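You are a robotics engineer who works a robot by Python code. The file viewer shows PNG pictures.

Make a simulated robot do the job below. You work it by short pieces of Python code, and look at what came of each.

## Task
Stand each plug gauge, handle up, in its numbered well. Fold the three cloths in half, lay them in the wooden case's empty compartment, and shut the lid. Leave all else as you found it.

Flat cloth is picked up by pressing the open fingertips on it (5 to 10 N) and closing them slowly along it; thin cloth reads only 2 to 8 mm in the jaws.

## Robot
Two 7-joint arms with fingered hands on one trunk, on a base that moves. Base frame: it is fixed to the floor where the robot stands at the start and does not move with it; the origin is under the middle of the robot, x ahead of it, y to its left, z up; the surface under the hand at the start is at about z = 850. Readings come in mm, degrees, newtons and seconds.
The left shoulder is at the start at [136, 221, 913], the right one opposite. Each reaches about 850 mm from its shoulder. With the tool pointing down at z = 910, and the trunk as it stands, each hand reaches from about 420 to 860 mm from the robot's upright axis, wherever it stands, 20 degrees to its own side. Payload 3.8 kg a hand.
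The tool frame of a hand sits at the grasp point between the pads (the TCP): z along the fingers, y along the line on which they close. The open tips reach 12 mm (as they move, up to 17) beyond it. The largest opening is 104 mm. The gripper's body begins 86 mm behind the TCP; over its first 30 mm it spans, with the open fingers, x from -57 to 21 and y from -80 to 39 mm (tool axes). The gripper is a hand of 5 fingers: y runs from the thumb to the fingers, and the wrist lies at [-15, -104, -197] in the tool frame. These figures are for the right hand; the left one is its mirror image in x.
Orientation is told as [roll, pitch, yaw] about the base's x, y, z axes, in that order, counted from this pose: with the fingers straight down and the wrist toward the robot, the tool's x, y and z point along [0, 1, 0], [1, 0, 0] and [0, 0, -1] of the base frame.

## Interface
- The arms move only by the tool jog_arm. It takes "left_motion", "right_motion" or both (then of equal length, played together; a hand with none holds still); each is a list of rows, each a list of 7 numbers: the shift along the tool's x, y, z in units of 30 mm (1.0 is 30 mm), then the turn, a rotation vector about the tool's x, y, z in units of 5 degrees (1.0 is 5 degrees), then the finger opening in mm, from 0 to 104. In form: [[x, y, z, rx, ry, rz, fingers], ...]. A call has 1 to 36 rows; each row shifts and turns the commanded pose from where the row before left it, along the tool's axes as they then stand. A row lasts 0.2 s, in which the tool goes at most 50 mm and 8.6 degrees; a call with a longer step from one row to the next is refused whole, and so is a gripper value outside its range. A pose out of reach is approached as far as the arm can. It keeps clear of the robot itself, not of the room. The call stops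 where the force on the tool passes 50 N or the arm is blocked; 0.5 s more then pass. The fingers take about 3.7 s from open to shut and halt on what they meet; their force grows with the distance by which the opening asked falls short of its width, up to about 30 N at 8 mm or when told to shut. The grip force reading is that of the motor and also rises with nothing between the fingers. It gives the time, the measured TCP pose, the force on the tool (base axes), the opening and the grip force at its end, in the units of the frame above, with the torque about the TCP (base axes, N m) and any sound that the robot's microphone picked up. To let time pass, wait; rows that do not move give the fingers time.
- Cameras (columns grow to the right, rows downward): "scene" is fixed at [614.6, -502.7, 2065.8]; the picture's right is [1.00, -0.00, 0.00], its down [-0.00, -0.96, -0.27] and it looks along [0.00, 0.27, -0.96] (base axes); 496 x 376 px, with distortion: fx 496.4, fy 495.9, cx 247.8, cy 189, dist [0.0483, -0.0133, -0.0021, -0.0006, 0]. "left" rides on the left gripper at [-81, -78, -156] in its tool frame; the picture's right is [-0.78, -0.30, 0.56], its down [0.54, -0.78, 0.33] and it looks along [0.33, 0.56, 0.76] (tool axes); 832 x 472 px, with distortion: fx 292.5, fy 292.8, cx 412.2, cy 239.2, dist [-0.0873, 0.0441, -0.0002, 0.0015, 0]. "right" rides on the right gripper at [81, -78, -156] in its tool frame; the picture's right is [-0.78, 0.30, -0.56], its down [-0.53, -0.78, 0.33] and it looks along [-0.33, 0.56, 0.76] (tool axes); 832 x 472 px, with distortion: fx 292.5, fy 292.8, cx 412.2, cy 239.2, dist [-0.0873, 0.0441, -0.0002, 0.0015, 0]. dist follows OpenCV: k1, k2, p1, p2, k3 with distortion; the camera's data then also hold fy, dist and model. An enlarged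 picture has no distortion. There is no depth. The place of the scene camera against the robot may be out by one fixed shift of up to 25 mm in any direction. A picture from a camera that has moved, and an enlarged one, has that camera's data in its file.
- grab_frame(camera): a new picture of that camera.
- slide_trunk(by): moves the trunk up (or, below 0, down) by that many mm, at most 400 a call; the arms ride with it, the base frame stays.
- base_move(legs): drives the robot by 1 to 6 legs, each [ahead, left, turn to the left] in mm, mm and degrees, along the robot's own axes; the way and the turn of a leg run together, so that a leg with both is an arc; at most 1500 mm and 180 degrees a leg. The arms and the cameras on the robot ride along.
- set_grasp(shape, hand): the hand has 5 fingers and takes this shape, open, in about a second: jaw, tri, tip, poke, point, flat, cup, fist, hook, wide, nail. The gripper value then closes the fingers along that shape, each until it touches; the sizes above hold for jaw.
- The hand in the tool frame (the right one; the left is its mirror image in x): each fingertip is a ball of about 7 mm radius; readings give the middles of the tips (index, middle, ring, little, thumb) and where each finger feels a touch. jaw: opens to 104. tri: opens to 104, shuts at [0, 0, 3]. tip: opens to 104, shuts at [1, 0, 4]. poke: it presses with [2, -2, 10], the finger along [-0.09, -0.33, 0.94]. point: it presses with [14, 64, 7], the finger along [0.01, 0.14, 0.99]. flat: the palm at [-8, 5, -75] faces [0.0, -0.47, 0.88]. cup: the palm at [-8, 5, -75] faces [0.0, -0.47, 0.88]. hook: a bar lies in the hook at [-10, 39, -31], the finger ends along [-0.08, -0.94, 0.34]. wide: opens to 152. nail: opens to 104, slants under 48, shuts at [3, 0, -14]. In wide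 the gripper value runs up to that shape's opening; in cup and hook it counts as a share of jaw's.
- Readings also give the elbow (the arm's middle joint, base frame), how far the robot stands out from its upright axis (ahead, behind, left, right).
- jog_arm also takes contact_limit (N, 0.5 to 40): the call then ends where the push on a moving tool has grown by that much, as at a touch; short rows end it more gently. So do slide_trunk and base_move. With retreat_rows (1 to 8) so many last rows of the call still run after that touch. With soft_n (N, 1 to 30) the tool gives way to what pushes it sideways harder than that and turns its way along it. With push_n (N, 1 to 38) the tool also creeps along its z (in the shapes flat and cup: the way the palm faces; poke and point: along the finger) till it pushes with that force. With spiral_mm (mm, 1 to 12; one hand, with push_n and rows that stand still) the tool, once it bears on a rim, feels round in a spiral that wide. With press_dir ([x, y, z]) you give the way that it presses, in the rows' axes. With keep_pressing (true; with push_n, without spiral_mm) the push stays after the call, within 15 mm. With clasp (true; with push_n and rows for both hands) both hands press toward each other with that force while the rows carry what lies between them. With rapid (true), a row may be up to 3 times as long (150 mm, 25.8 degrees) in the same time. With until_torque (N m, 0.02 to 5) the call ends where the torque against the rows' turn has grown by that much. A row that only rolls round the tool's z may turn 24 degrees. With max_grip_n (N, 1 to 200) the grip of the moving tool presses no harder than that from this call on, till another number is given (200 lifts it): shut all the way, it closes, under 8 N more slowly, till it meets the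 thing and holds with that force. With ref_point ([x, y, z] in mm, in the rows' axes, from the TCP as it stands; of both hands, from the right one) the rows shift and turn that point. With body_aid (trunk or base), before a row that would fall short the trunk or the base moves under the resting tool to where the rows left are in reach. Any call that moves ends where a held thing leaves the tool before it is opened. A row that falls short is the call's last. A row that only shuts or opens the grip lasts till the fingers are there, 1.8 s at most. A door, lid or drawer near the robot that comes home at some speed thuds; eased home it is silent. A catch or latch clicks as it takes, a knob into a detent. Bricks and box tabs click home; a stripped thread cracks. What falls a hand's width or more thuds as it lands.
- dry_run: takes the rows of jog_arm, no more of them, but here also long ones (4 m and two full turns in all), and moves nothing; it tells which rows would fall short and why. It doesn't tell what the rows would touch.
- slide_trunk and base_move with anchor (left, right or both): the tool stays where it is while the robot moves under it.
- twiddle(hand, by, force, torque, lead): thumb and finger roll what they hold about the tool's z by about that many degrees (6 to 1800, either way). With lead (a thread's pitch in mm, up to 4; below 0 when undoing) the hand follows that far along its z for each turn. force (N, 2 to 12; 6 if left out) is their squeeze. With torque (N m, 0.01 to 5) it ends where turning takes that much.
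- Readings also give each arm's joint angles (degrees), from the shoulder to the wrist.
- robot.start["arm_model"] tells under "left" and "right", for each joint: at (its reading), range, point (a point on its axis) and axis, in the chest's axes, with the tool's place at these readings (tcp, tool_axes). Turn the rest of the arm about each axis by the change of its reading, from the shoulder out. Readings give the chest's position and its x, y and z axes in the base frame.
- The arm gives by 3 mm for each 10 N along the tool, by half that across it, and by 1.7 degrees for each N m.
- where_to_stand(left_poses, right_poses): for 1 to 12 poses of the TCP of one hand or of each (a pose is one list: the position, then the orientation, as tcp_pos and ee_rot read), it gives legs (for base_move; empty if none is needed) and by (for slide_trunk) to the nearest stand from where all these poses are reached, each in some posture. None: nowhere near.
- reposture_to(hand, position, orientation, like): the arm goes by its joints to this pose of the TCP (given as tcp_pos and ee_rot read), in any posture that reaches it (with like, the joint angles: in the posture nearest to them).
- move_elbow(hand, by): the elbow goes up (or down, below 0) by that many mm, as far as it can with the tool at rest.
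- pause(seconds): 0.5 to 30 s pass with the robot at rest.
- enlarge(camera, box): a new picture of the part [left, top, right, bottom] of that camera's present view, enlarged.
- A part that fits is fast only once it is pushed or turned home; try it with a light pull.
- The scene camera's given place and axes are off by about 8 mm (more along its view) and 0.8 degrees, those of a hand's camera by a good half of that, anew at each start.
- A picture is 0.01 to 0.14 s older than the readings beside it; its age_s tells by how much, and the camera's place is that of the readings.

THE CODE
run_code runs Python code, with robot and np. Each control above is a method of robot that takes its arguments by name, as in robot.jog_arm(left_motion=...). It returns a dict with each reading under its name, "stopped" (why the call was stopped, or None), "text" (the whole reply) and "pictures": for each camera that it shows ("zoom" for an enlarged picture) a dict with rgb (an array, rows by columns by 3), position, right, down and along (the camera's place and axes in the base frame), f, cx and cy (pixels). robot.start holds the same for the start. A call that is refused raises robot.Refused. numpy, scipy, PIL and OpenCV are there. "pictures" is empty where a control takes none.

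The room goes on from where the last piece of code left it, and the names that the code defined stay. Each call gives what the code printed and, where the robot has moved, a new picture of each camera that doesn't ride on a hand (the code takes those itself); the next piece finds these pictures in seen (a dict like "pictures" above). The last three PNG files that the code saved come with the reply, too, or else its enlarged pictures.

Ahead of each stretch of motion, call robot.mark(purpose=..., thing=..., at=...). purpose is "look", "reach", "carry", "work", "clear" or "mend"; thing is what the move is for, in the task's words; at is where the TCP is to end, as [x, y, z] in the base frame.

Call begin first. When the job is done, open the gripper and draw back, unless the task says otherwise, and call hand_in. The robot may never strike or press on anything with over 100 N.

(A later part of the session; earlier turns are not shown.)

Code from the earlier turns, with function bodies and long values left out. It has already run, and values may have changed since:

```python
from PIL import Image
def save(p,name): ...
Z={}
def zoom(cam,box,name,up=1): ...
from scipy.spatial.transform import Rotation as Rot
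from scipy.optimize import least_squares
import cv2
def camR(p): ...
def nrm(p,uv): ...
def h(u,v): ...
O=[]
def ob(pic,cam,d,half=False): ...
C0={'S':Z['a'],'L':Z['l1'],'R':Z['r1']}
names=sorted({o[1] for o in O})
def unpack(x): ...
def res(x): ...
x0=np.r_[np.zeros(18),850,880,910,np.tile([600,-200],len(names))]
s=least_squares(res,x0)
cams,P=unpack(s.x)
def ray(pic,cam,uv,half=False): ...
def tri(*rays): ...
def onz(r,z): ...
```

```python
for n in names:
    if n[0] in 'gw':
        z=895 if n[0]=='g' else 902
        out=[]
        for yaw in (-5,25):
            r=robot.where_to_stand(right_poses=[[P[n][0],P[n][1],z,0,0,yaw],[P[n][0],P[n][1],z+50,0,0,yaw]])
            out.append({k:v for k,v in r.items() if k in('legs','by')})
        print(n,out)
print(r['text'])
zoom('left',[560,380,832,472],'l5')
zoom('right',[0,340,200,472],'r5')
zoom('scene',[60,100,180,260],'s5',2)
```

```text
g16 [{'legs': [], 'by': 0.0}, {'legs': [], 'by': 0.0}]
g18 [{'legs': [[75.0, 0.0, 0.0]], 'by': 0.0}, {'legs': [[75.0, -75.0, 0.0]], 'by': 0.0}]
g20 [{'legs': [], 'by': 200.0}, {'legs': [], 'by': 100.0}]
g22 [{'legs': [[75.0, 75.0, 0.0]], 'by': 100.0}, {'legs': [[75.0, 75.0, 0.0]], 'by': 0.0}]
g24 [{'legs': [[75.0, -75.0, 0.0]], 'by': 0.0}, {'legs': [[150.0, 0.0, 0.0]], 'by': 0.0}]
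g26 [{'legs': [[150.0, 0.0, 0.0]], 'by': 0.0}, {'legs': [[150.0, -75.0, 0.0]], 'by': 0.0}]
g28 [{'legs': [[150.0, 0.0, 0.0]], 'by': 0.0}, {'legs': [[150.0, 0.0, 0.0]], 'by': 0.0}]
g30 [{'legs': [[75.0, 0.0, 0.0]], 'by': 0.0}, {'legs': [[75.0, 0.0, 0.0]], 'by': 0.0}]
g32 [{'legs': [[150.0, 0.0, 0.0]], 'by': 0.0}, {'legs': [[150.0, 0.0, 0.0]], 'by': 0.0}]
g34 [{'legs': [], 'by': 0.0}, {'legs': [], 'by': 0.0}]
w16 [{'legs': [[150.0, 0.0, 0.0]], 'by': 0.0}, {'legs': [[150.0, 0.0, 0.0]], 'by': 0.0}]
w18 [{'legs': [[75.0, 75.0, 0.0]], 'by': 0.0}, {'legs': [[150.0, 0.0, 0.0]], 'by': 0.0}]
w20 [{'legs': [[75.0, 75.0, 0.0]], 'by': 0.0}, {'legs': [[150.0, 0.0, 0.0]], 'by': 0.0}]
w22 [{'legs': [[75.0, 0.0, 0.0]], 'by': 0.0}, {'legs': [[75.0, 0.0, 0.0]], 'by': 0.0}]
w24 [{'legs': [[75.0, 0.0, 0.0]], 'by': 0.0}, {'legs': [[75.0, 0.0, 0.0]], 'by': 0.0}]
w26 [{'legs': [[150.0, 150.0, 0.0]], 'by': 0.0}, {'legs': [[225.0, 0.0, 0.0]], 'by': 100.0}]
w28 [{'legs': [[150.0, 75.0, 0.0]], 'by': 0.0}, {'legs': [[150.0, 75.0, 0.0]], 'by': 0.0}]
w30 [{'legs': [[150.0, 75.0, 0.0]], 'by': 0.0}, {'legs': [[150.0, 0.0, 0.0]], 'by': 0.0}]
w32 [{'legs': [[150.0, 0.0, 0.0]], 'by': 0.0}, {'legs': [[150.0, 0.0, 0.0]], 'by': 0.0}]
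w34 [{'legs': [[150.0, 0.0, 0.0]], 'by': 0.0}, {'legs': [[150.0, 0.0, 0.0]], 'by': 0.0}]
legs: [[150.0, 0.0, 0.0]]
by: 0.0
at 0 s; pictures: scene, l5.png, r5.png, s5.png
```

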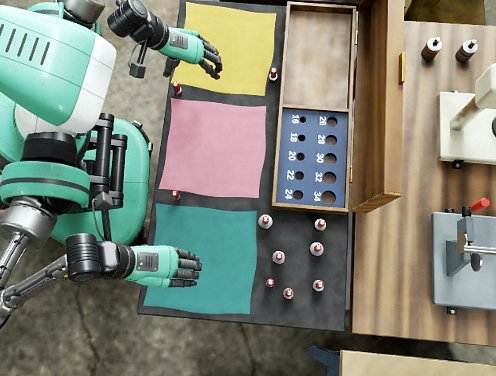

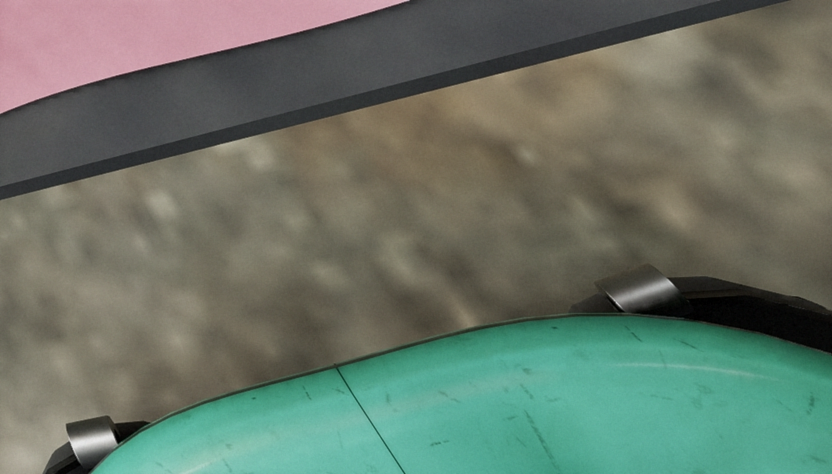

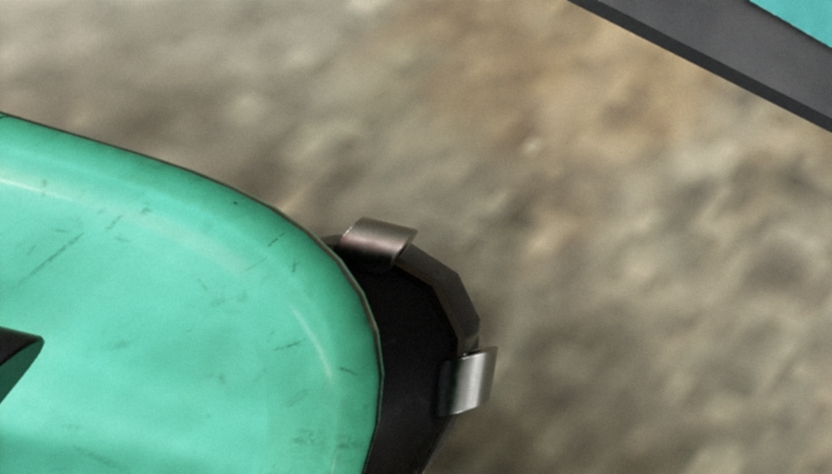

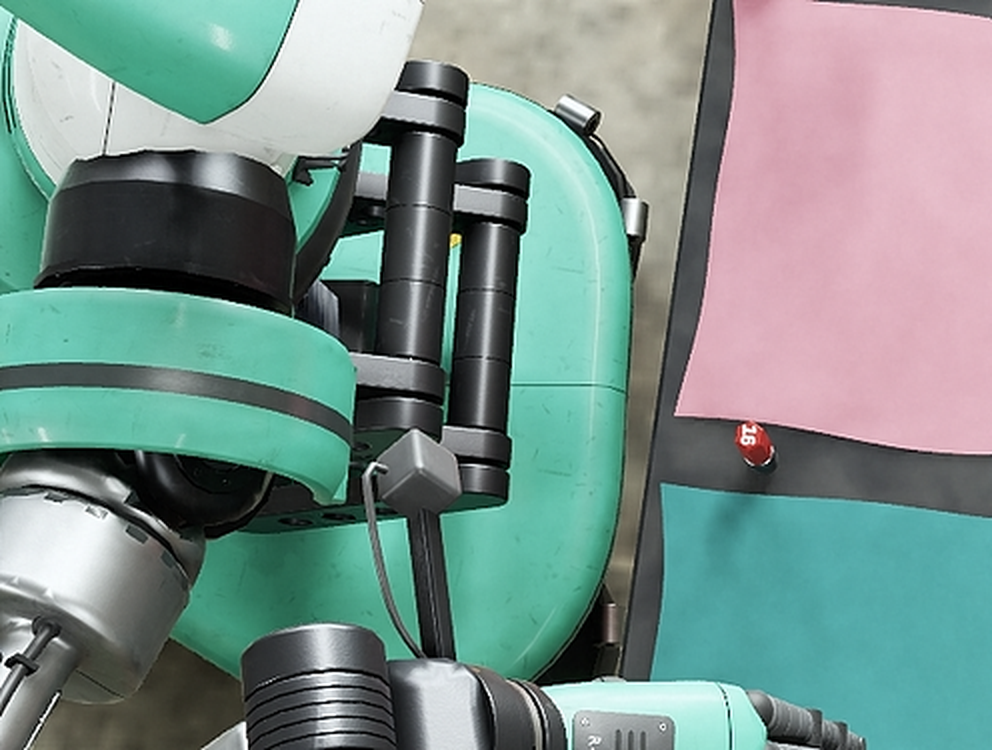

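```python
print('base front',tri(ray('s5','S',(630,386),1),ray('l5','L',(337,367))))
print('table edge',onz(ray('s5','S',(655,470),1),850),onz(ray('s3','S',(47,498),1),850),onz(ray('l3','L',(68,418)),850))
AM=robot.start['arm_model']
R0=np.array([[0,1,0],[1,0,0],[0,0,-1.]]).T
def rpy2R(rpy): return Rot.from_euler('xyz',rpy,degrees=True).as_matrix()@R0
def R2rpy(R): return Rot.from_matrix(R@R0.T).as_euler('xyz',degrees=True)
def fk(hand,q,chest):
    m=AM[hand]; Rr=np.eye(3); t=np.zeros(3); pts=[]
    for i in range(7):
        a=np.array(m['axis'][i]);a=a/np.linalg.norm(a); p=np.array(m['point'][i])
        pts.append(Rr@p+t)
        Ri=Rot.from_rotvec(a*np.radians(q[i]-m['at'][i])).as_matrix()
        t=Rr@(p-Ri@p)+t; Rr=Rr@Ri
    cp,cR=chest
    return cp+cR@(Rr@np.array(m['tcp'])+t), cR@Rr@np.array(m['tool_axes']).T, [cp+cR@p for p in pts]
def chest_of(r): return np.array(r['chest position']),np.array(r['chest axes']).T
ch0=chest_of(robot.start)
for hd in('left','right'):
    p,R,pts=fk(hd,robot.start[hd+'_joint angles'],ch0); print(p,R2rpy(R)); print(np.array(pts))
    print(np.linalg.norm(pts[1]-pts[3]),np.linalg.norm(pts[3]-pts[5]),np.linalg.norm(pts[5]-p), R.T@(pts[5]-p))
def rows_to(p0,R0_,p1,R1,n,g):
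    rows=[];rv=Rot.from_matrix(R0_.T@R1).as_rotvec()
    Rc=R0_.copy()
    for i in range(n):
        rows.append(list(Rc.T@(np.array(p1)-p0)/n/30)+list(np.degrees(rv)/n/5)+[g]); Rc=Rc@Rot.from_rotvec(rv/n).as_matrix()
    return rows
st=robot.start
p0=np.array(st['right_tcp_pos']);Rr=rpy2R(st['right_ee_rot'])
for n in ('w26','w16','g26','w34','g22','g20'):
    r=robot.dry_run(right_motion=rows_to(p0,Rr,[P[n][0],P[n][1],905],rpy2R([0,0,10]),12,40)); print(n,r['text'])
```

```text
base front (array([240.9 ,   0.39, 252.05]), [0.8, 0.8])
table edge [ 381.35 -215.27  850.  ] [ 354.72 -487.23  850.  ] [430.   359.42 850.  ]
[478.59  54.64 996.58] [ 0.13 -0.35 -0.46]
[[ 135.91  151.9   912.49]
 [ 135.91  221.    912.5 ]
 [ 191.07  273.61  955.68]
 [ 329.43  373.21 1072.26]
 [ 357.6   281.55 1124.23]
 [ 373.11   70.07 1193.2 ]
 [ 406.42   69.88 1149.54]]
293.4930349826919 329.2857360943763 223.66624004219864 [  15.03 -104.4  -197.22]
[ 448.39 -394.12 1044.73] [-0.46  0.07 -0.19]
[[ 135.91 -152.2   912.46]
 [ 135.91 -221.2   912.46]
 [ 115.63 -299.39  946.45]
 [  90.38 -479.15 1045.02]
 [ 170.46 -473.1  1118.75]
 [ 344.16 -407.2  1242.24]
 [ 377.19 -407.65 1198.25]]
293.57492789820816 329.356430019479 223.7020305051886 [ -15.01 -104.42 -197.27]
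w26 right hand would fall short: row 9, 10, 11, 12 (row 9: joint 2 at its end (1 is at the shoulder); short by 37.0 mm and 1.0 degrees; no clear posture reaches the last pose from here; it does with the base 100.0 mm ahead and 0.0 to the left; it does with the tool turned by [25.0, -17.0, 0.0] degrees about the base axes; with body_aid the robot looks for a place from which the rows are in reach)
right fingertips at the last pose, as now bent (base frame): [[887.0, 1.0, 903.0], [891.0, -16.0, 902.0], [894.0, -32.0, 906.0], [895.0, -48.0, 925.0], [773.0, -25.0, 904.0]]
w16 right hand would fall short: row 10, 11, 12 (row 10: joint 2 at its end (1 is at the shoulder); short by 37.0 mm and 1.0 degrees; another posture of the arm reaches the last pose; with body_aid the robot looks for a place from which the rows are in reach)
right fingertips at the last pose, as now bent (base frame): [[812.0, 7.0, 903.0], [816.0, -9.0, 902.0], [819.0, -26.0, 906.0], [820.0, -41.0, 925.0], [698.0, -19.0, 904.0]]
g26 every row is in reach
right fingertips at the last pose, as now bent (base frame): [[836.0, -413.0, 903.0], [839.0, -429.0, 902.0], [842.0, -446.0, 906.0], [843.0, -461.0, 925.0], [721.0, -439.0, 904.0]]
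w34 right hand would fall short: row 11, 12 (row 11: joint 2 at its end (1 is at the shoulder); short by 8.0 mm and 0.0 degrees; another posture of the arm reaches the last pose; with body_aid the robot looks for a place from which the rows are in reach)
right fingertips at the last pose, as now bent (base frame): [[870.0, -199.0, 903.0], [873.0, -216.0, 902.0], [876.0, -232.0, 906.0], [877.0, -247.0, 925.0], [755.0, -225.0, 904.0]]
g22 right hand would fall short: row 9, 10, 11, 12 (row 9: joint 2 at its end (1 is at the shoulder); short by 45.0 mm and 1.0 degrees; another posture of the arm reaches the last pose; with body_aid the robot looks for a place from which the rows are in reach)
right fingertips at the last pose, as now bent (base frame): [[738.0, 131.0, 902.0], [742.0, 115.0, 901.0], [745.0, 98.0, 906.0], [746.0, 83.0, 925.0], [624.0, 105.0, 903.0]]
g20 right hand would fall short: row 11, 12 (row 11: joint 2 at its end (1 is at the shoulder); short by 39.0 mm and 1.0 degrees; the last pose is in reach with the trunk moved by 100.0 mm; with body_aid the robot looks for a place from which the rows are in reach)
right fingertips at the last pose, as now bent (base frame): [[488.0, 93.0, 902.0], [492.0, 76.0, 901.0], [495.0, 59.0, 905.0], [495.0, 44.0, 924.0], [374.0, 67.0, 903.0]]
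at 0 s; pictures: scene
```

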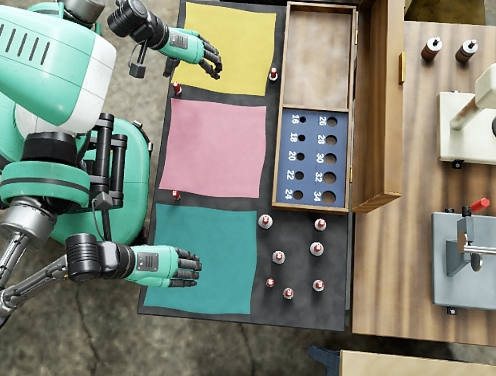

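```python
from PIL import ImageDraw
def proj(pic,cam,X):
    q=(np.atleast_2d(X)-cam[0])@cam[1]
    if 'dist' in pic:
        K=np.array([[pic['f'],0,pic['cx']],[0,pic.get('fy',pic['f']),pic['cy']],[0,0,1]])
        return cv2.projectPoints(q,np.zeros(3),np.zeros(3),K,np.array(pic['dist'],float))[0][:,0],q[:,2]
    return q[:,:2]/q[:,2:]*pic['f']+[pic['cx'],pic['cy']],q[:,2]
def told(pic): return (np.array(pic['position']),camR(pic))
def tips(r,hd): return np.array(r[hd+'_tcp_pos'])+np.array(r[hd+'_fingertips'])@rpy2R(r[hd+'_ee_rot']).T
def overlay(pic,cam,X,rad,up=1,col=(255,0,0)):
    im=Image.fromarray(pic['rgb']); im=im.resize((im.width*up,im.height*up),Image.LANCZOS); d=ImageDraw.Draw(im)
    uv,zz=proj(pic,cam,X)
    for (u,v),z in zip(uv,zz):
        u=(u+.5)*up-.5;v=(v+.5)*up-.5; r_=rad*pic['f']/z*up; d.ellipse([u-r_,v-r_,u+r_,v+r_],outline=col); d.ellipse([u-1,v-1,u+1,v+1],fill=col)
    return im
z=zoom('scene',[155,30,235,90],'t1'); overlay(z,cams['S'],tips(st,'left'),7,2).save('t1.png')
z=zoom('left',[320,190,520,430],'t2'); overlay(z,told(z),tips(st,'left'),7,2).save('t2.png')
z=zoom('right',[330,180,500,410],'t3'); overlay(z,told(z),tips(st,'right'),7,2).save('t3.png')
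# well sizes
def ortho(pic,cam,z,c,half,res=0.2):
    n=int(2*half/res); g=(np.arange(n)-(n-1)/2)*res
    XX,YY=np.meshgrid(c[0]+g,c[1]-g); X=np.c_[XX.ravel(),YY.ravel(),np.full(n*n,z)]
    uv,_=proj(pic,cam,X); uv=uv.reshape(n,n,2).astype(np.float32)
    return cv2.remap(pic['rgb'],uv[...,0],uv[...,1],cv2.INTER_LINEAR),g
from scipy.ndimage import map_coordinates
def fitcircle(pic,cam,z,c,r0,sign=1,chan=None,w=3,angs=None):
    im=pic['rgb'].astype(float); im=im[...,2] if chan is None else chan(im)
    pts=[];wt=[]
    for a in (np.radians(np.arange(0,360,5)) if angs is None else np.radians(angs)):
        rr=np.arange(r0-w,r0+w,0.1); X=np.c_[c[0]+rr*np.cos(a),c[1]+rr*np.sin(a),np.full(len(rr),z)]
        uv,_=proj(pic,cam,X); v=map_coordinates(im,[uv[:,1],uv[:,0]],order=1); gr=np.convolve(np.gradient(v)*sign,np.ones(5)/5,'same'); k=np.argmax(gr); pts.append(X[k,:2]);wt.append(gr[k])
    pts=np.array(pts)
    s=least_squares(lambda x:np.linalg.norm(pts-x[:2],axis=1)-x[2],[c[0],c[1],r0],loss='cauchy',f_scale=0.2)
    return s.x,np.median(np.abs(s.fun))
for box,ks in (([282,110,345,165],(16,18,20,26,28,30)),([280,150,345,210],(22,24,32,34))):
    zz=robot.enlarge(camera='scene',box=box)['pictures']['zoom']
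    for k in ks: print(k,P['w%d'%k],fitcircle(zz,cams['S'],873.5,P['w%d'%k],k/2+1))
zz=Z['z1']
for k in (34,32,30,28,26,24): print(k,P['g%d'%k],fitcircle(zz,cams['S'],870.5,P['g%d'%k],k/2,sign=-1))
```

```text
16 [756.11  -8.43 873.51] (array([756.02,  -8.5 ,   8.44]), np.float64(0.045304062523412014))
18 [751.82 -58.1  873.51] (array([751.67, -58.31,   9.44]), np.float64(0.03462375057527467))
20 [ 747.09 -108.17  873.51] (array([ 747.33, -108.14,   10.42]), np.float64(0.04358190183453203))
26 [831.06 -14.87 873.51] (array([830.9 , -14.84,  13.61]), np.float64(0.06357247566679725))
28 [826.41 -64.76 873.51] (array([826.57, -64.65,  14.58]), np.float64(0.05148138996813412))
30 [ 822.49 -114.78  873.51] (array([ 822.23, -114.52,   15.57]), np.float64(0.08014979304078906))
22 [ 742.72 -158.23  873.51] (array([ 742.92, -158.05,   11.4 ]), np.float64(0.04232079726956961))
24 [ 738.48 -207.96  873.51] (array([ 738.57, -207.95,   12.42]), np.float64(0.06277307272629606))
32 [ 817.84 -164.54  873.51] (array([ 817.77, -164.45,   16.6 ]), np.float64(0.07817301202151405))
34 [ 813.55 -214.65  873.51] (array([ 813.42, -214.33,   17.57]), np.float64(0.07598295651486886))
34 [ 657.48 -274.15  903.17] (array([ 657.14, -274.02,   16.99]), np.float64(0.10864476852439964))
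32 [ 779.51 -341.68  903.17] (array([ 779.74, -340.95,   15.98]), np.float64(0.08720981627462887))
30 [ 687.68 -361.39  903.17] (array([ 687.97, -360.89,   15.  ]), np.float64(0.09564918854119053))
28 [ 790.35 -281.92  903.17] (array([ 790.75, -281.73,   13.95]), np.float64(0.16609302599314724))
26 [ 779.8  -428.15  903.17] (array([ 780.46, -427.13,   12.95]), np.float64(0.13494479467426412))
24 [ 708.95 -445.88  903.17] (array([ 709.22, -445.22,   11.97]), np.float64(0.11455696392951964))
at 0 s; pictures: t1.png, t2.png, t3.png
```

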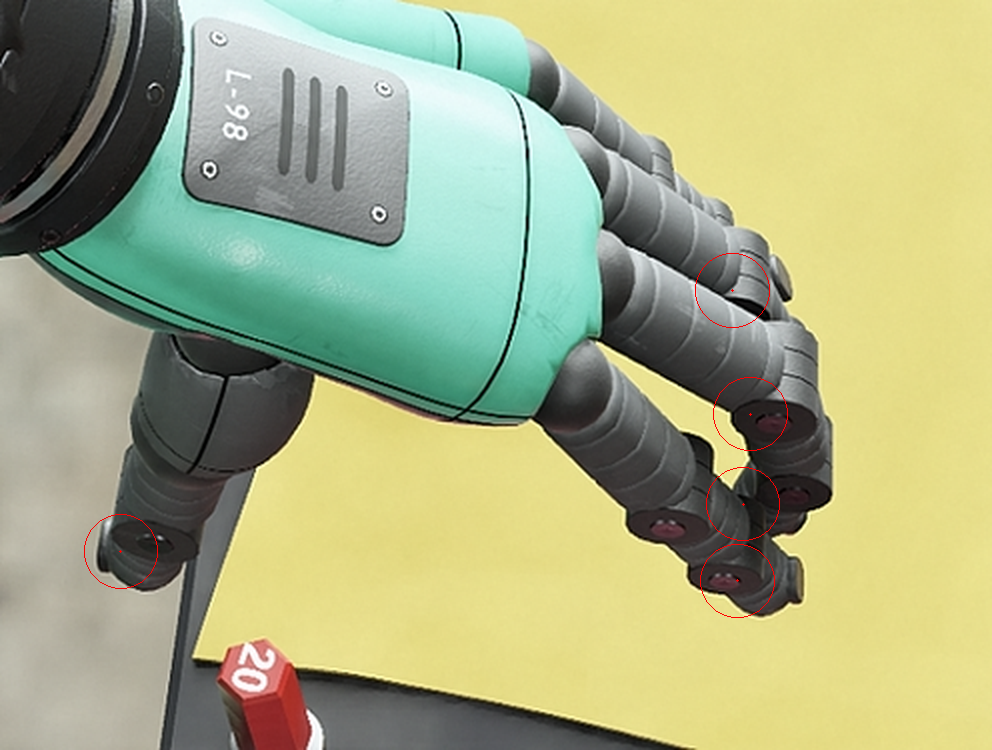

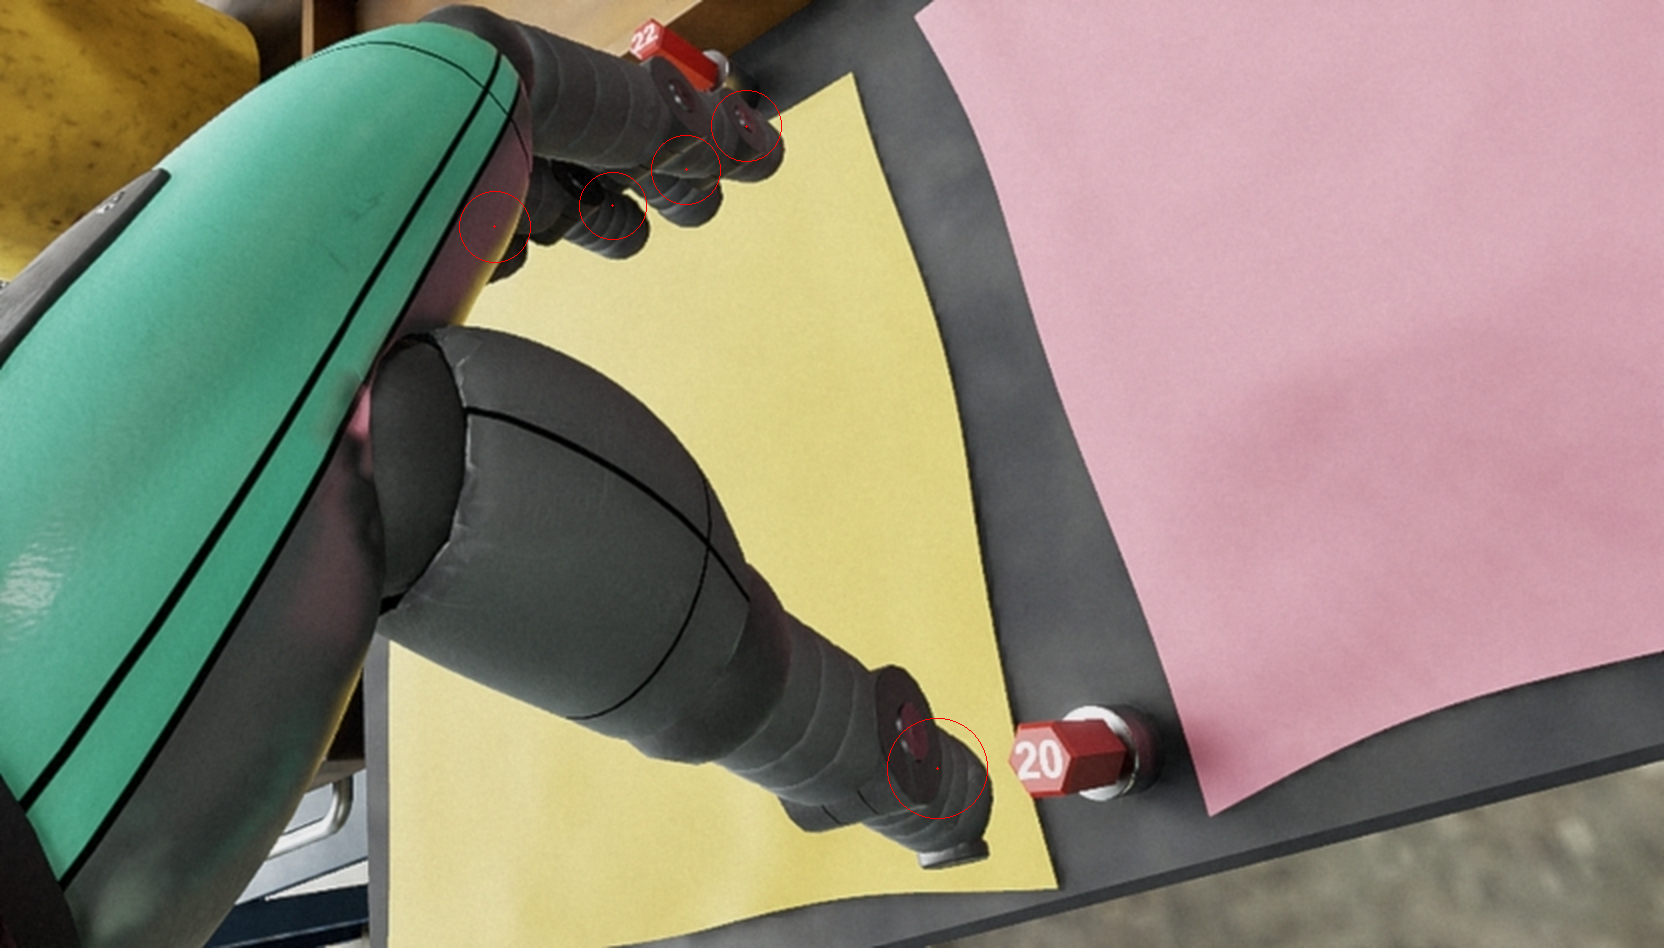

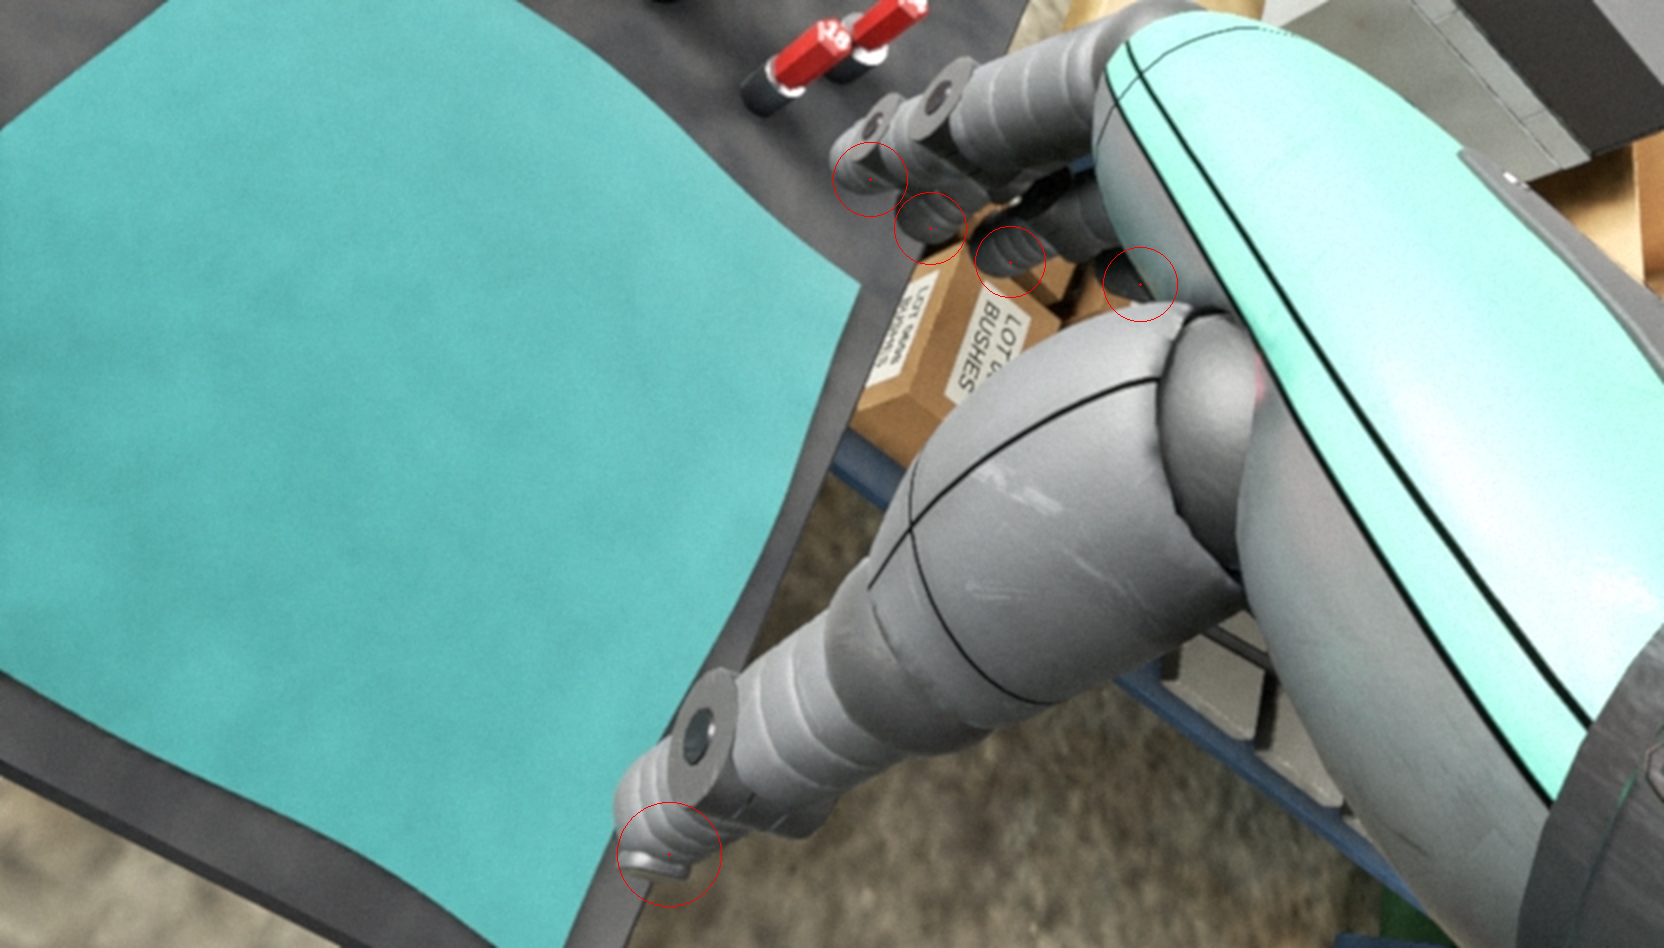

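```python
def fkJ(hand,q,chest):
    m=AM[hand]; Rr=np.eye(3); t=np.zeros(3); pts=[];axs=[]
    for i in range(7):
        a=AX[hand][i]; p=PT[hand][i]
        pts.append(Rr@p+t); axs.append(Rr@a)
        th=np.radians(q[i]-m['at'][i]); K=KK[hand][i]; Ri=np.eye(3)+np.sin(th)*K+(1-np.cos(th))*K@K
        t=Rr@(p-Ri@p)+t; Rr=Rr@Ri
    cp,cR=chest
    p=cp+cR@(Rr@np.array(m['tcp'])+t); R=cR@Rr@np.array(m['tool_axes']).T
    pts=np.array(pts)@cR.T+cp; axs=np.array(axs)@cR.T
    J=np.r_[np.cross(axs,p-pts).T,axs.T*200]
    return p,R,pts,J
AX={h_:[np.array(a)/np.linalg.norm(a) for a in AM[h_]['axis']] for h_ in AM}
PT={h_:[np.array(a) for a in AM[h_]['point']] for h_ in AM}
KK={h_:[np.array([[0,-a[2],a[1]],[a[2],0,-a[0]],[-a[1],a[0],0]]) for a in AX[h_]] for h_ in AM}
LIM=np.array(AM['left']['range'])
def ik(hand,p,R,chest,q0,it=150,center=0.0):
    q=np.array(q0,float)
    for k in range(it):
        pp,RR,pts,J=fkJ(hand,q,chest); e=np.r_[p-pp,200*Rot.from_matrix(R@RR.T).as_rotvec()]
        Ji=J.T@np.linalg.inv(J@J.T+100*np.eye(6)); dq=np.degrees(Ji@e)
        if center and k<it-15:
            mid=LIM.mean(1);hw=(LIM[:,1]-LIM[:,0])/2; u=(q-mid)/hw
            dq+=(np.eye(7)-Ji@J)@(-center*np.sign(u)*np.abs(u)**5*10)
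        elif np.linalg.norm(e)<0.2: break
        dq*=min(1,10/max(1e-9,np.abs(dq).max())); q=np.clip(q+dq,LIM[:,0],LIM[:,1])
    return q,np.linalg.norm(e),pts
def margin(q): return np.min(np.minimum(q-LIM[:,0],LIM[:,1]-q))
def shifted(dx,dy): return (ch0[0]+[dx,dy,0],ch0[1])
np.set_printoptions(precision=0)
qn=[130,45,-60,90,90,-90,50]
for hd,n,z,yaws,b in [('right','g16',895,(-5,25),(0,0)),('left','g20',895,(-5,-35),(0,0)),('left','g22',895,(-5,-35),(115,0)),('left','w22',905,(-5,-35),(115,0)),('left','w20',905,(-5,-35),(115,0))]+[('right',n,900,(-5,25),(115,0)) for n in('w16','w26','w34','w24','g26','g18','g34','g28')]:
    for yaw in yaws:
        q,e,pts=ik(hd,np.r_[P[n][:2],z],rpy2R([0,0,yaw]),shifted(*b),qn,center=1)
        print(hd,n,yaw,q,'e%.1f m%.0f'%(e,margin(q)),pts[3])
```

```text
right g16 -5 [ 131.   74.  -61.  140.   90. -102.   68.] e0.1 m4 [ 233. -496.  951.]
right g16 25 [112.  82. -44. 137. 101. -87.  33.] e0.0 m7 [ 197. -508.  928.]
left g20 -5 [141.  48. -73. 136.  90. -98.  82.] e0.1 m8 [ 328.  420. 1010.]
left g20 -35 [127.  56. -61. 135.  94. -86.  48.] e0.0 m9 [315. 448. 961.]
left g22 -5 [132.  49. -75. 115.  78. -92.  60.] e0.0 m23 [455. 422. 976.]
left g22 -35 [122.  52. -65. 112.  88. -82.  26.] e0.0 m32 [448. 436. 943.]
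left w22 -5 [136.  -6. -81.  63.  71. -89.  64.] e0.1 m17 [ 519.  159. 1013.]
left w22 -35 [130.  -0. -73.  67.  76. -79.  33.] e0.0 m23 [533. 193. 987.]
left w20 -5 [136.   4. -81.  73.  72. -89.  64.] e0.0 m26 [ 527.  210. 1011.]
left w20 -35 [128.   9. -72.  75.  76. -80.  32.] e0.0 m32 [536. 239. 979.]
right w16 -5 [136.  22. -83.  88.  72. -92.  70.] e0.0 m23 [ 516. -302. 1009.]
right w16 25 [127.  27. -73.  90.  76. -83.  38.] e0.0 m32 [ 517. -330.  970.]
right w26 -5 [131.  14. -80.  68.  67. -89.  57.] e0.0 m26 [ 530. -264.  991.]
right w26 25 [125.  19. -70.  69.  74. -80.  24.] e0.0 m35 [ 532. -288.  964.]
right w34 -5 [127.  45. -74.  86.  69. -88.  44.] e0.0 m27 [ 473. -407.  962.]
right w34 25 [121.  46. -65.  81.  83. -82.   9.] e0.0 m33 [ 471. -413.  942.]
right w24 -5 [129.  54. -74. 105.  74. -92.  53.] e0.0 m23 [ 438. -442.  963.]
right w24 25 [121.  57. -64. 101.  86. -83.  19.] e0.0 m32 [ 430. -452.  938.]
right g26 -5 [119.  66. -62.  82.  74. -85.  17.] e0.0 m30 [ 392. -478.  933.]
right g26 25 [119.  63. -59.  69.  91. -86. -19.] e0.0 m29 [ 406. -469.  933.]
right g18 -5 [106.  87. -47. 107.  83. -87.  24.] e0.0 m28 [ 293. -511.  925.]
right g18 25 [104.  85. -46.  97. 101. -86. -11.] e0.0 m29 [ 300. -510.  923.]
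right g34 -5 [124.  73. -64. 121.  80. -95.  49.] e0.0 m20 [ 357. -493.  939.]
right g34 25 [114.  76. -53. 115.  94. -85.  15.] e0.0 m29 [ 344. -499.  925.]
right g28 -5 [125.  55. -70.  91.  71. -88.  38.] e0.0 m27 [ 437. -446.  949.]
right g28 25 [120.  56. -63.  84.  86. -83.   3.] e0.0 m32 [ 436. -448.  935.]
at 0 s; pictures: none, as the robot has not moved
```

```python
np.set_printoptions(precision=1)
robot.mark(purpose='reach',thing='plug gauges 20 and 16',at=[432,77,893])
r=robot.set_grasp(shape='tri',hand='left')
r=robot.set_grasp(shape='tri',hand='right'); print(r['text']); last=r
z=zoom('left',[280,160,540,450],'t2'); overlay(z,told(z),tips(r,'left'),7,2).save('t2.png')
z=zoom('right',[310,160,570,450],'t3'); overlay(z,told(z),tips(r,'right'),7,2).save('t3.png')
```

```text
clock: 1.8
left_tcp_pos: [479.2, 54.8, 996.8]
left_ee_rot: [0.1, -0.3, -0.4]
left_contact_force: [0.0, -0.1, 0.0]
left_wrist_torque: [0.01, 0.0, 0.01]
left_width: 102.0
left_finger_force: 0.2
left_shape: tri
left_fingertips: [[-8.6, 56.9, 3.3], [8.9, 58.7, 3.5], [24.3, -6.9, -55.0], [36.1, -8.4, -62.1], [0.2, -59.6, 1.7]]
left_joint angles: [154.8, 36.9, -77.5, 111.9, 95.5, -101.6, 75.2]
left_elbow: [329.1, 373.0, 1073.0]
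right_tcp_pos: [448.9, -394.0, 1044.5]
right_ee_rot: [-0.4, 0.0, -0.1]
right_contact_force: [0.3, 0.3, 0.1]
right_wrist_torque: [-0.04, 0.04, -0.02]
right_width: 102.2
right_finger_force: 0.1
right_shape: tri
right_fingertips: [[8.0, 57.9, 3.6], [-9.2, 58.7, 4.0], [-25.0, -7.6, -51.2], [-37.5, -9.3, -54.9], [0.1, -59.3, 2.7]]
right_joint angles: [57.7, 116.8, 11.9, 103.3, 116.6, -88.7, 17.1]
right_elbow: [90.6, -478.9, 1044.9]
trunk travel left (down, up): [-32.0, 424.0]
robot x, y, heading: [1.7, 3.5, 0.1]
stands out: [560.0, 320.0, 440.0, 550.0]
chest position: [100.5, -0.2, 930.2]
chest axes: [[0.8931, 0.0001, -0.4498], [0.0, 1.0, 0.0001], [0.4498, -0.0001, 0.8931]]
at 2 s; pictures: scene, t2.png, t3.png
```

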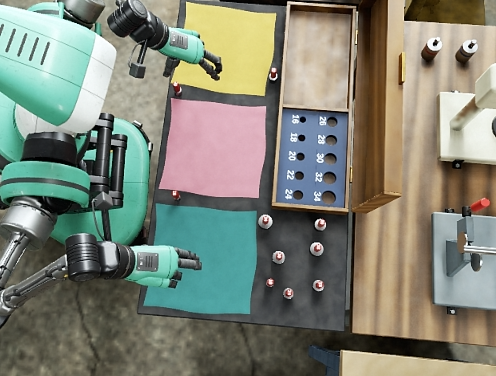

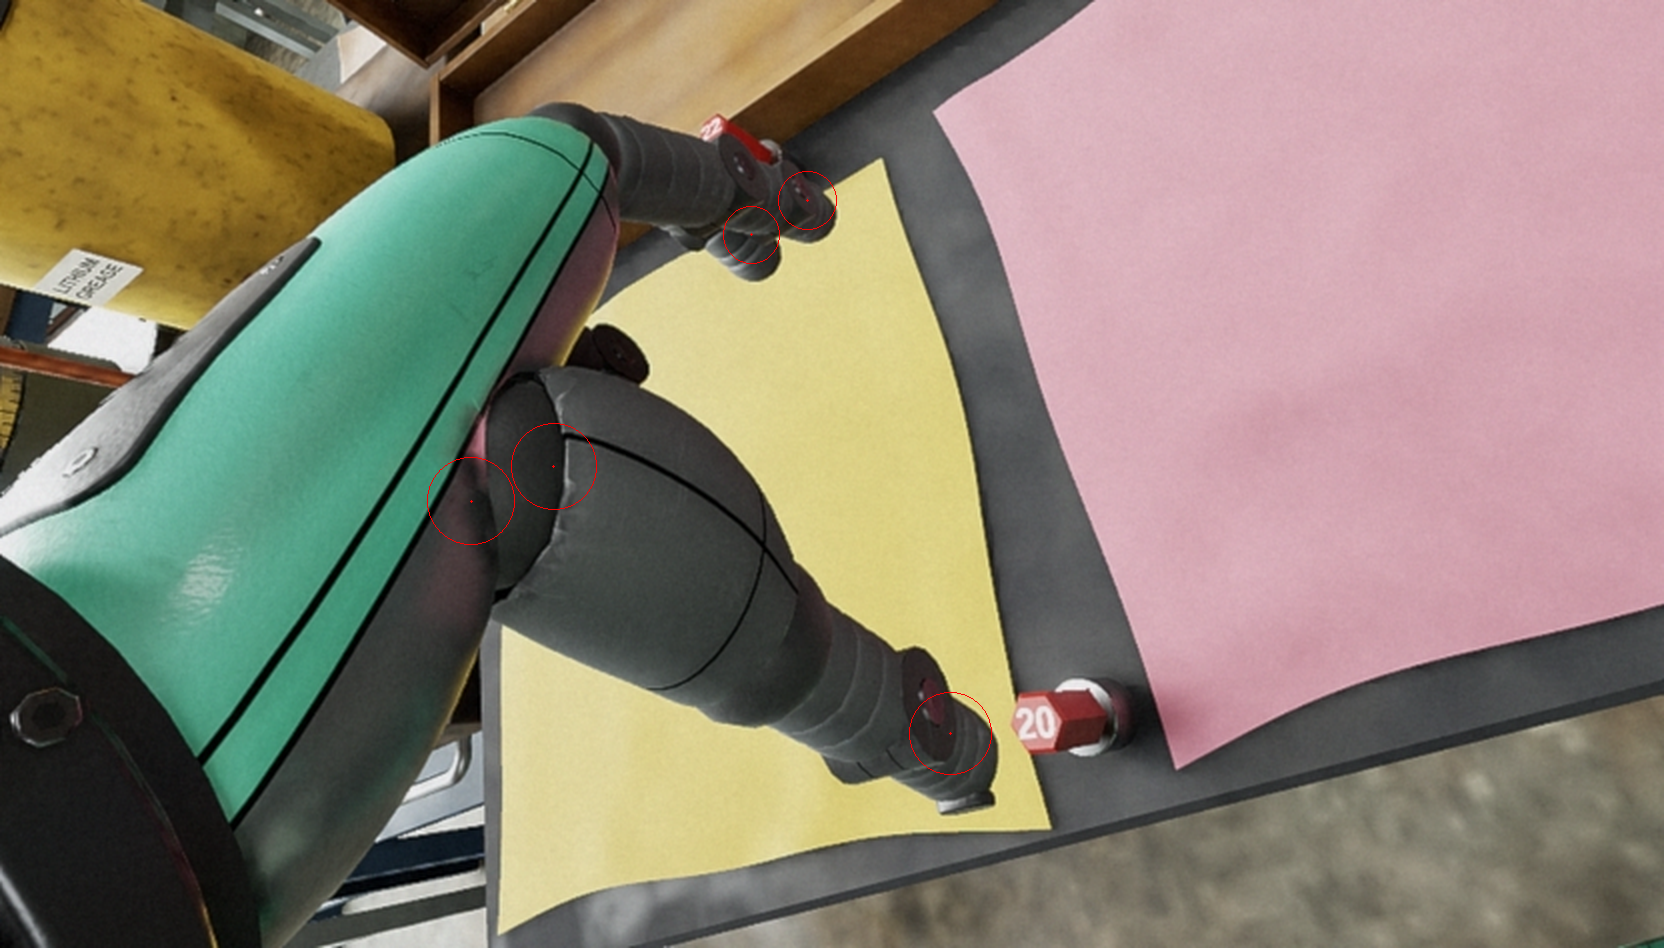

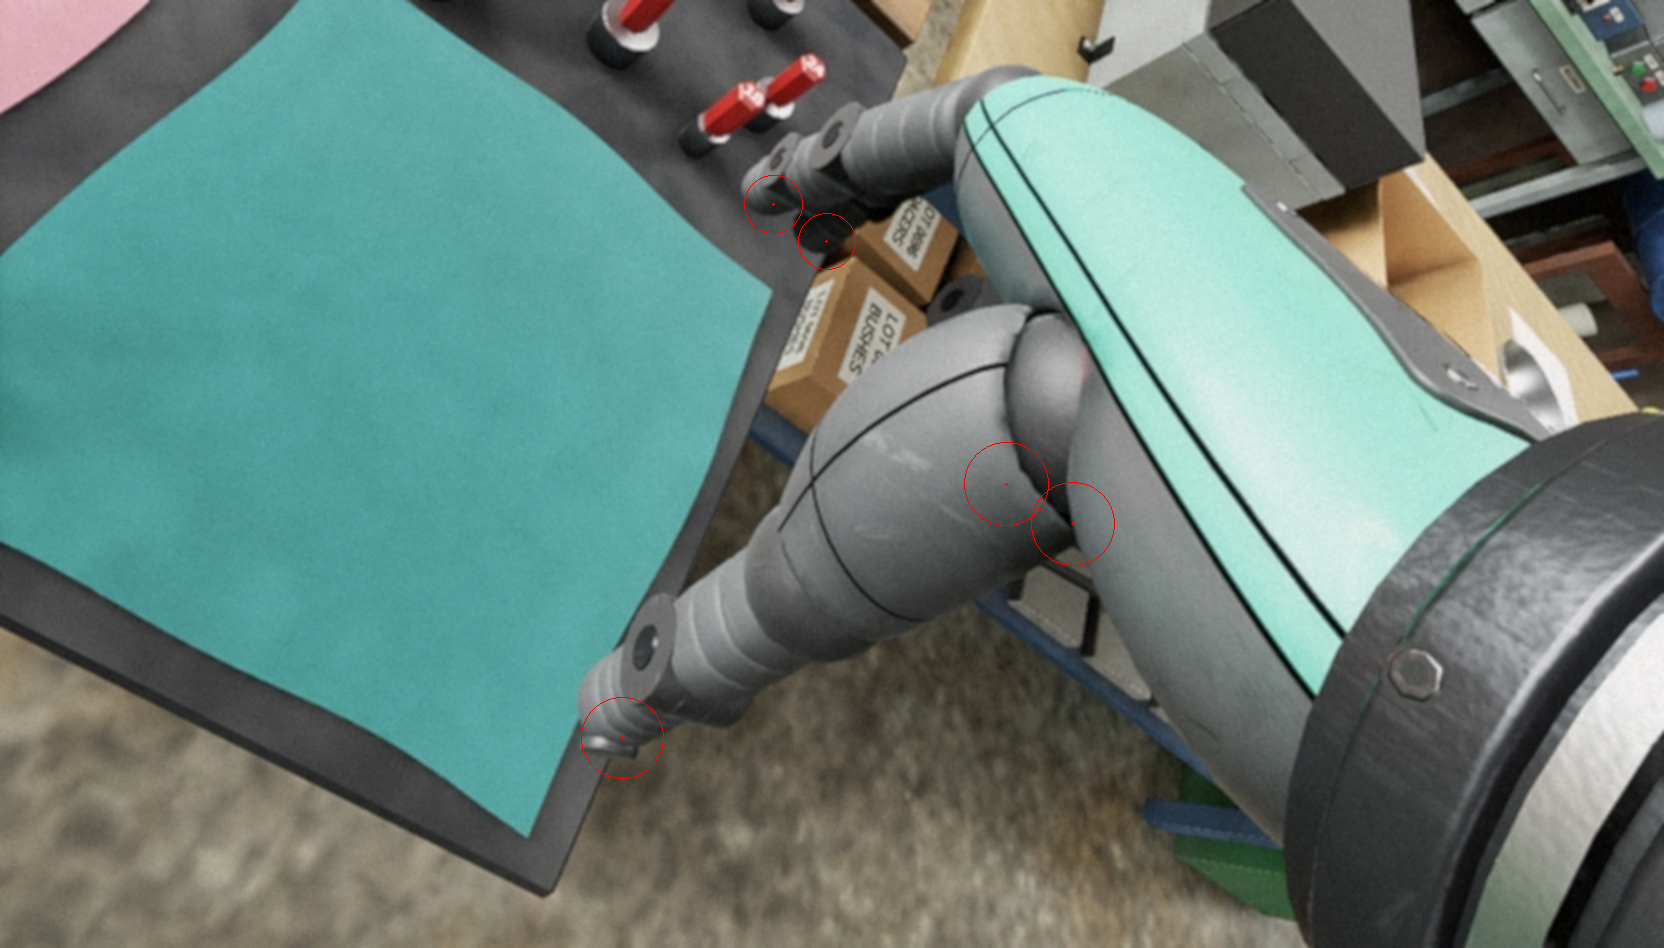

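```python
def tool(r,hd): return np.array(r[hd+'_tcp_pos']),rpy2R(r[hd+'_ee_rot'])
def rv(v): return Rot.from_rotvec(np.radians(v)).as_matrix()
MOUNT={};OFF={}
for hd,c,pic,uvs in (('left','L','t2',[(806,215),(753,253),(955,757)]),('right','R','t3',[(770,186),(823,228),(621,705)])):
    z=Z[pic]; T=tips(last,hd)[[0,1,4]]; p,R=tool(last,hd)
    def f(x):
        # x: mount shift (base axes here), mount rot, arm shift, arm rot
        cam=(z['position']+x[:3],rv(x[3:6])@camR(z))
        uv,dd=proj(z,cam,T); r_=((uv-np.array([h(*u) for u in uvs]))*dd[:,None]/z['f']/0.5).ravel()
        cw=p+x[6:9]+rv(x[9:12])@(cam[0]-p); Rw=rv(x[9:12])@cam[1]
        r2=np.r_[(cw-cams[c][0])/0.7,np.degrees(Rot.from_matrix(Rw@cams[c][1].T).as_rotvec())/0.1]
        r3=[]
        if hd=='left':
            T0=tips(st,hd)[[0,4]]; uv,dd=proj(Z['t1'],cams['S'],p+x[6:9]+(T0-p)@rv(x[9:12]).T); r3=((uv-np.array([h(764,580),h(143,552)]))*dd[:,None]/Z['t1']['f']/0.7).ravel()
        return np.r_[r_,r2,r3,x[:3]/3,x[3:6]/.35,x[6:9]/3,x[9:12]/.3]
    s=least_squares(f,np.zeros(12)); print(hd,s.x.reshape(4,3).round(2),s.fun.round(1))
    MOUNT[hd]=(R.T@s.x[:3],R.T@s.x[3:6]); OFF[hd]=s.x[6:9]
q0=np.array(last['right_joint angles'])
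q1,e,pts=ik('right',np.array([441,-210,965]),rpy2R([0,0,-5]),ch0,qn,center=1); print(q1,e,pts[3])
for t in np.linspace(0,1,6):
    p,R,pts,_=fkJ('right',q0+(q1-q0)*t,ch0); print(p,R2rpy(R),pts[3])
pl,Rl=tool(last,'left')
print(robot.dry_run(left_motion=rows_to(pl,Rl,[428,76,893],rpy2R([0,0,-8]),6,40))['text'])
```

```text
left [[ 2.9 -1.1  1.6]
 [-0.2 -0.  -0.1]
 [ 4.   0.9 -1.5]
 [-0.2  0.   0.3]] [ 1.   0.8 -0.4 -1.3 -0.8 -0.2  0.7 -0.2  0.   0.1 -0.3 -0.5 -1.2 -0.2  0.1  0.1  1.  -0.4  0.5 -0.6 -0.1 -0.3  1.3  0.3 -0.5 -0.6  0.   0.9]
right [[-5.1 -1.6  0.7]
 [-0.1 -0.2  0.1]
 [-0.7  2.1 -0.1]
 [ 0.  -0.3  0.1]] [ 0.2  1.3 -0.1 -1.3 -0.   0.3  0.1 -0.2  0.  -0.1  0.3 -0.1 -1.7 -0.5  0.2 -0.3 -0.5  0.2 -0.2  0.7 -0.   0.  -0.9  0.3]
[ 142.4   67.3  -62.6  129.5   96.1 -108.5   65.8] 0.07687776916368627 [ 253.6 -480.4  984. ]
[ 448.2 -394.1 1045.3] [-0.5 -0.  -0.2] [  90.2 -479.2 1044.9]
[ 437.5 -397.5 1005.7] [ 8.8  2.2 -5.4] [  93.8 -501.1  990.3]
[ 442.2 -366.4  976.4] [14.2  4.9 -6. ] [ 123.9 -512.2  949.2]
[ 449.3 -314.2  963.4] [14.4  6.2 -4.6] [ 170.  -512.1  932.6]
[ 449.2 -257.2  962.1] [ 9.3  5.  -3.8] [ 218.1 -501.1  945.1]
[ 441. -210.  965.] [ 0. -0. -5.] [ 253.6 -480.4  984. ]
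left hand would fall short: row 6 (row 6: the arm would meet the robot's body; short by 16.0 mm and 1.0 degrees; the last pose is in reach with the trunk moved by 50.0 mm; with body_aid the robot looks for a place from which the rows are in reach)
left fingertips at the last pose, as now bent (base frame): [[484.0, 59.0, 890.0], [487.0, 77.0, 889.0], [424.0, 102.0, 948.0], [425.0, 113.0, 955.0], [368.0, 85.0, 891.0]]
at 2 s; pictures: scene
```

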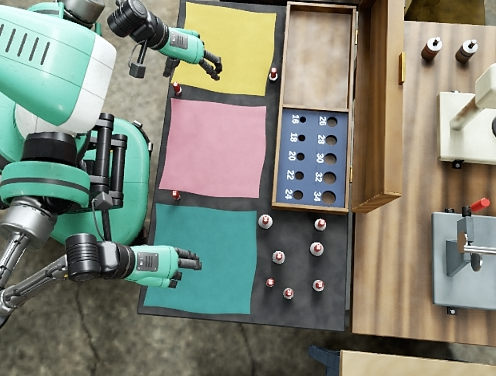

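```python
for yaw in (-20,-30,-40,-55,-68):
    print(yaw,robot.dry_run(left_motion=rows_to(pl,Rl,[428,76,893],rpy2R([0,0,yaw]),6,40))['text'].split('\n')[0])
pr,Rr=tool(last,'right')
for yaw in (-5,10,25,55):
    print(yaw,robot.dry_run(right_motion=rows_to(pr,Rr,[440,-212,893],rpy2R([0,0,yaw]),6,40))['text'].split('\n')[0])
tiles=[]
GZ={}
for k in range(16,36,2):
    c=P['g%d'%k]; uv,_=proj(seen['scene'],cams['S'],c); u,v=uv[0]
    zz=robot.enlarge(camera='scene',box=[int(u-41),int(v-31),int(u+41),int(v+31)])['pictures']['zoom']; GZ[k]=zz
    im,g=ortho(zz,cams['S'],903.2,c,20,0.125); im=im.copy()
    cv2.line(im,(160,0),(160,320),(0,255,0),1);cv2.line(im,(0,160),(320,160),(0,255,0),1); tiles.append(im)
Image.fromarray(np.vstack([np.hstack(tiles[:5]),np.hstack(tiles[5:])])).save('hex.png')
```

```text
-20 every row is in reach
-30 every row is in reach
-40 every row is in reach
-55 every row is in reach
-68 every row is in reach
-5 every row is in reach
10 every row is in reach
25 every row is in reach
55 every row is in reach
at 2 s; pictures: scene, hex.png
```

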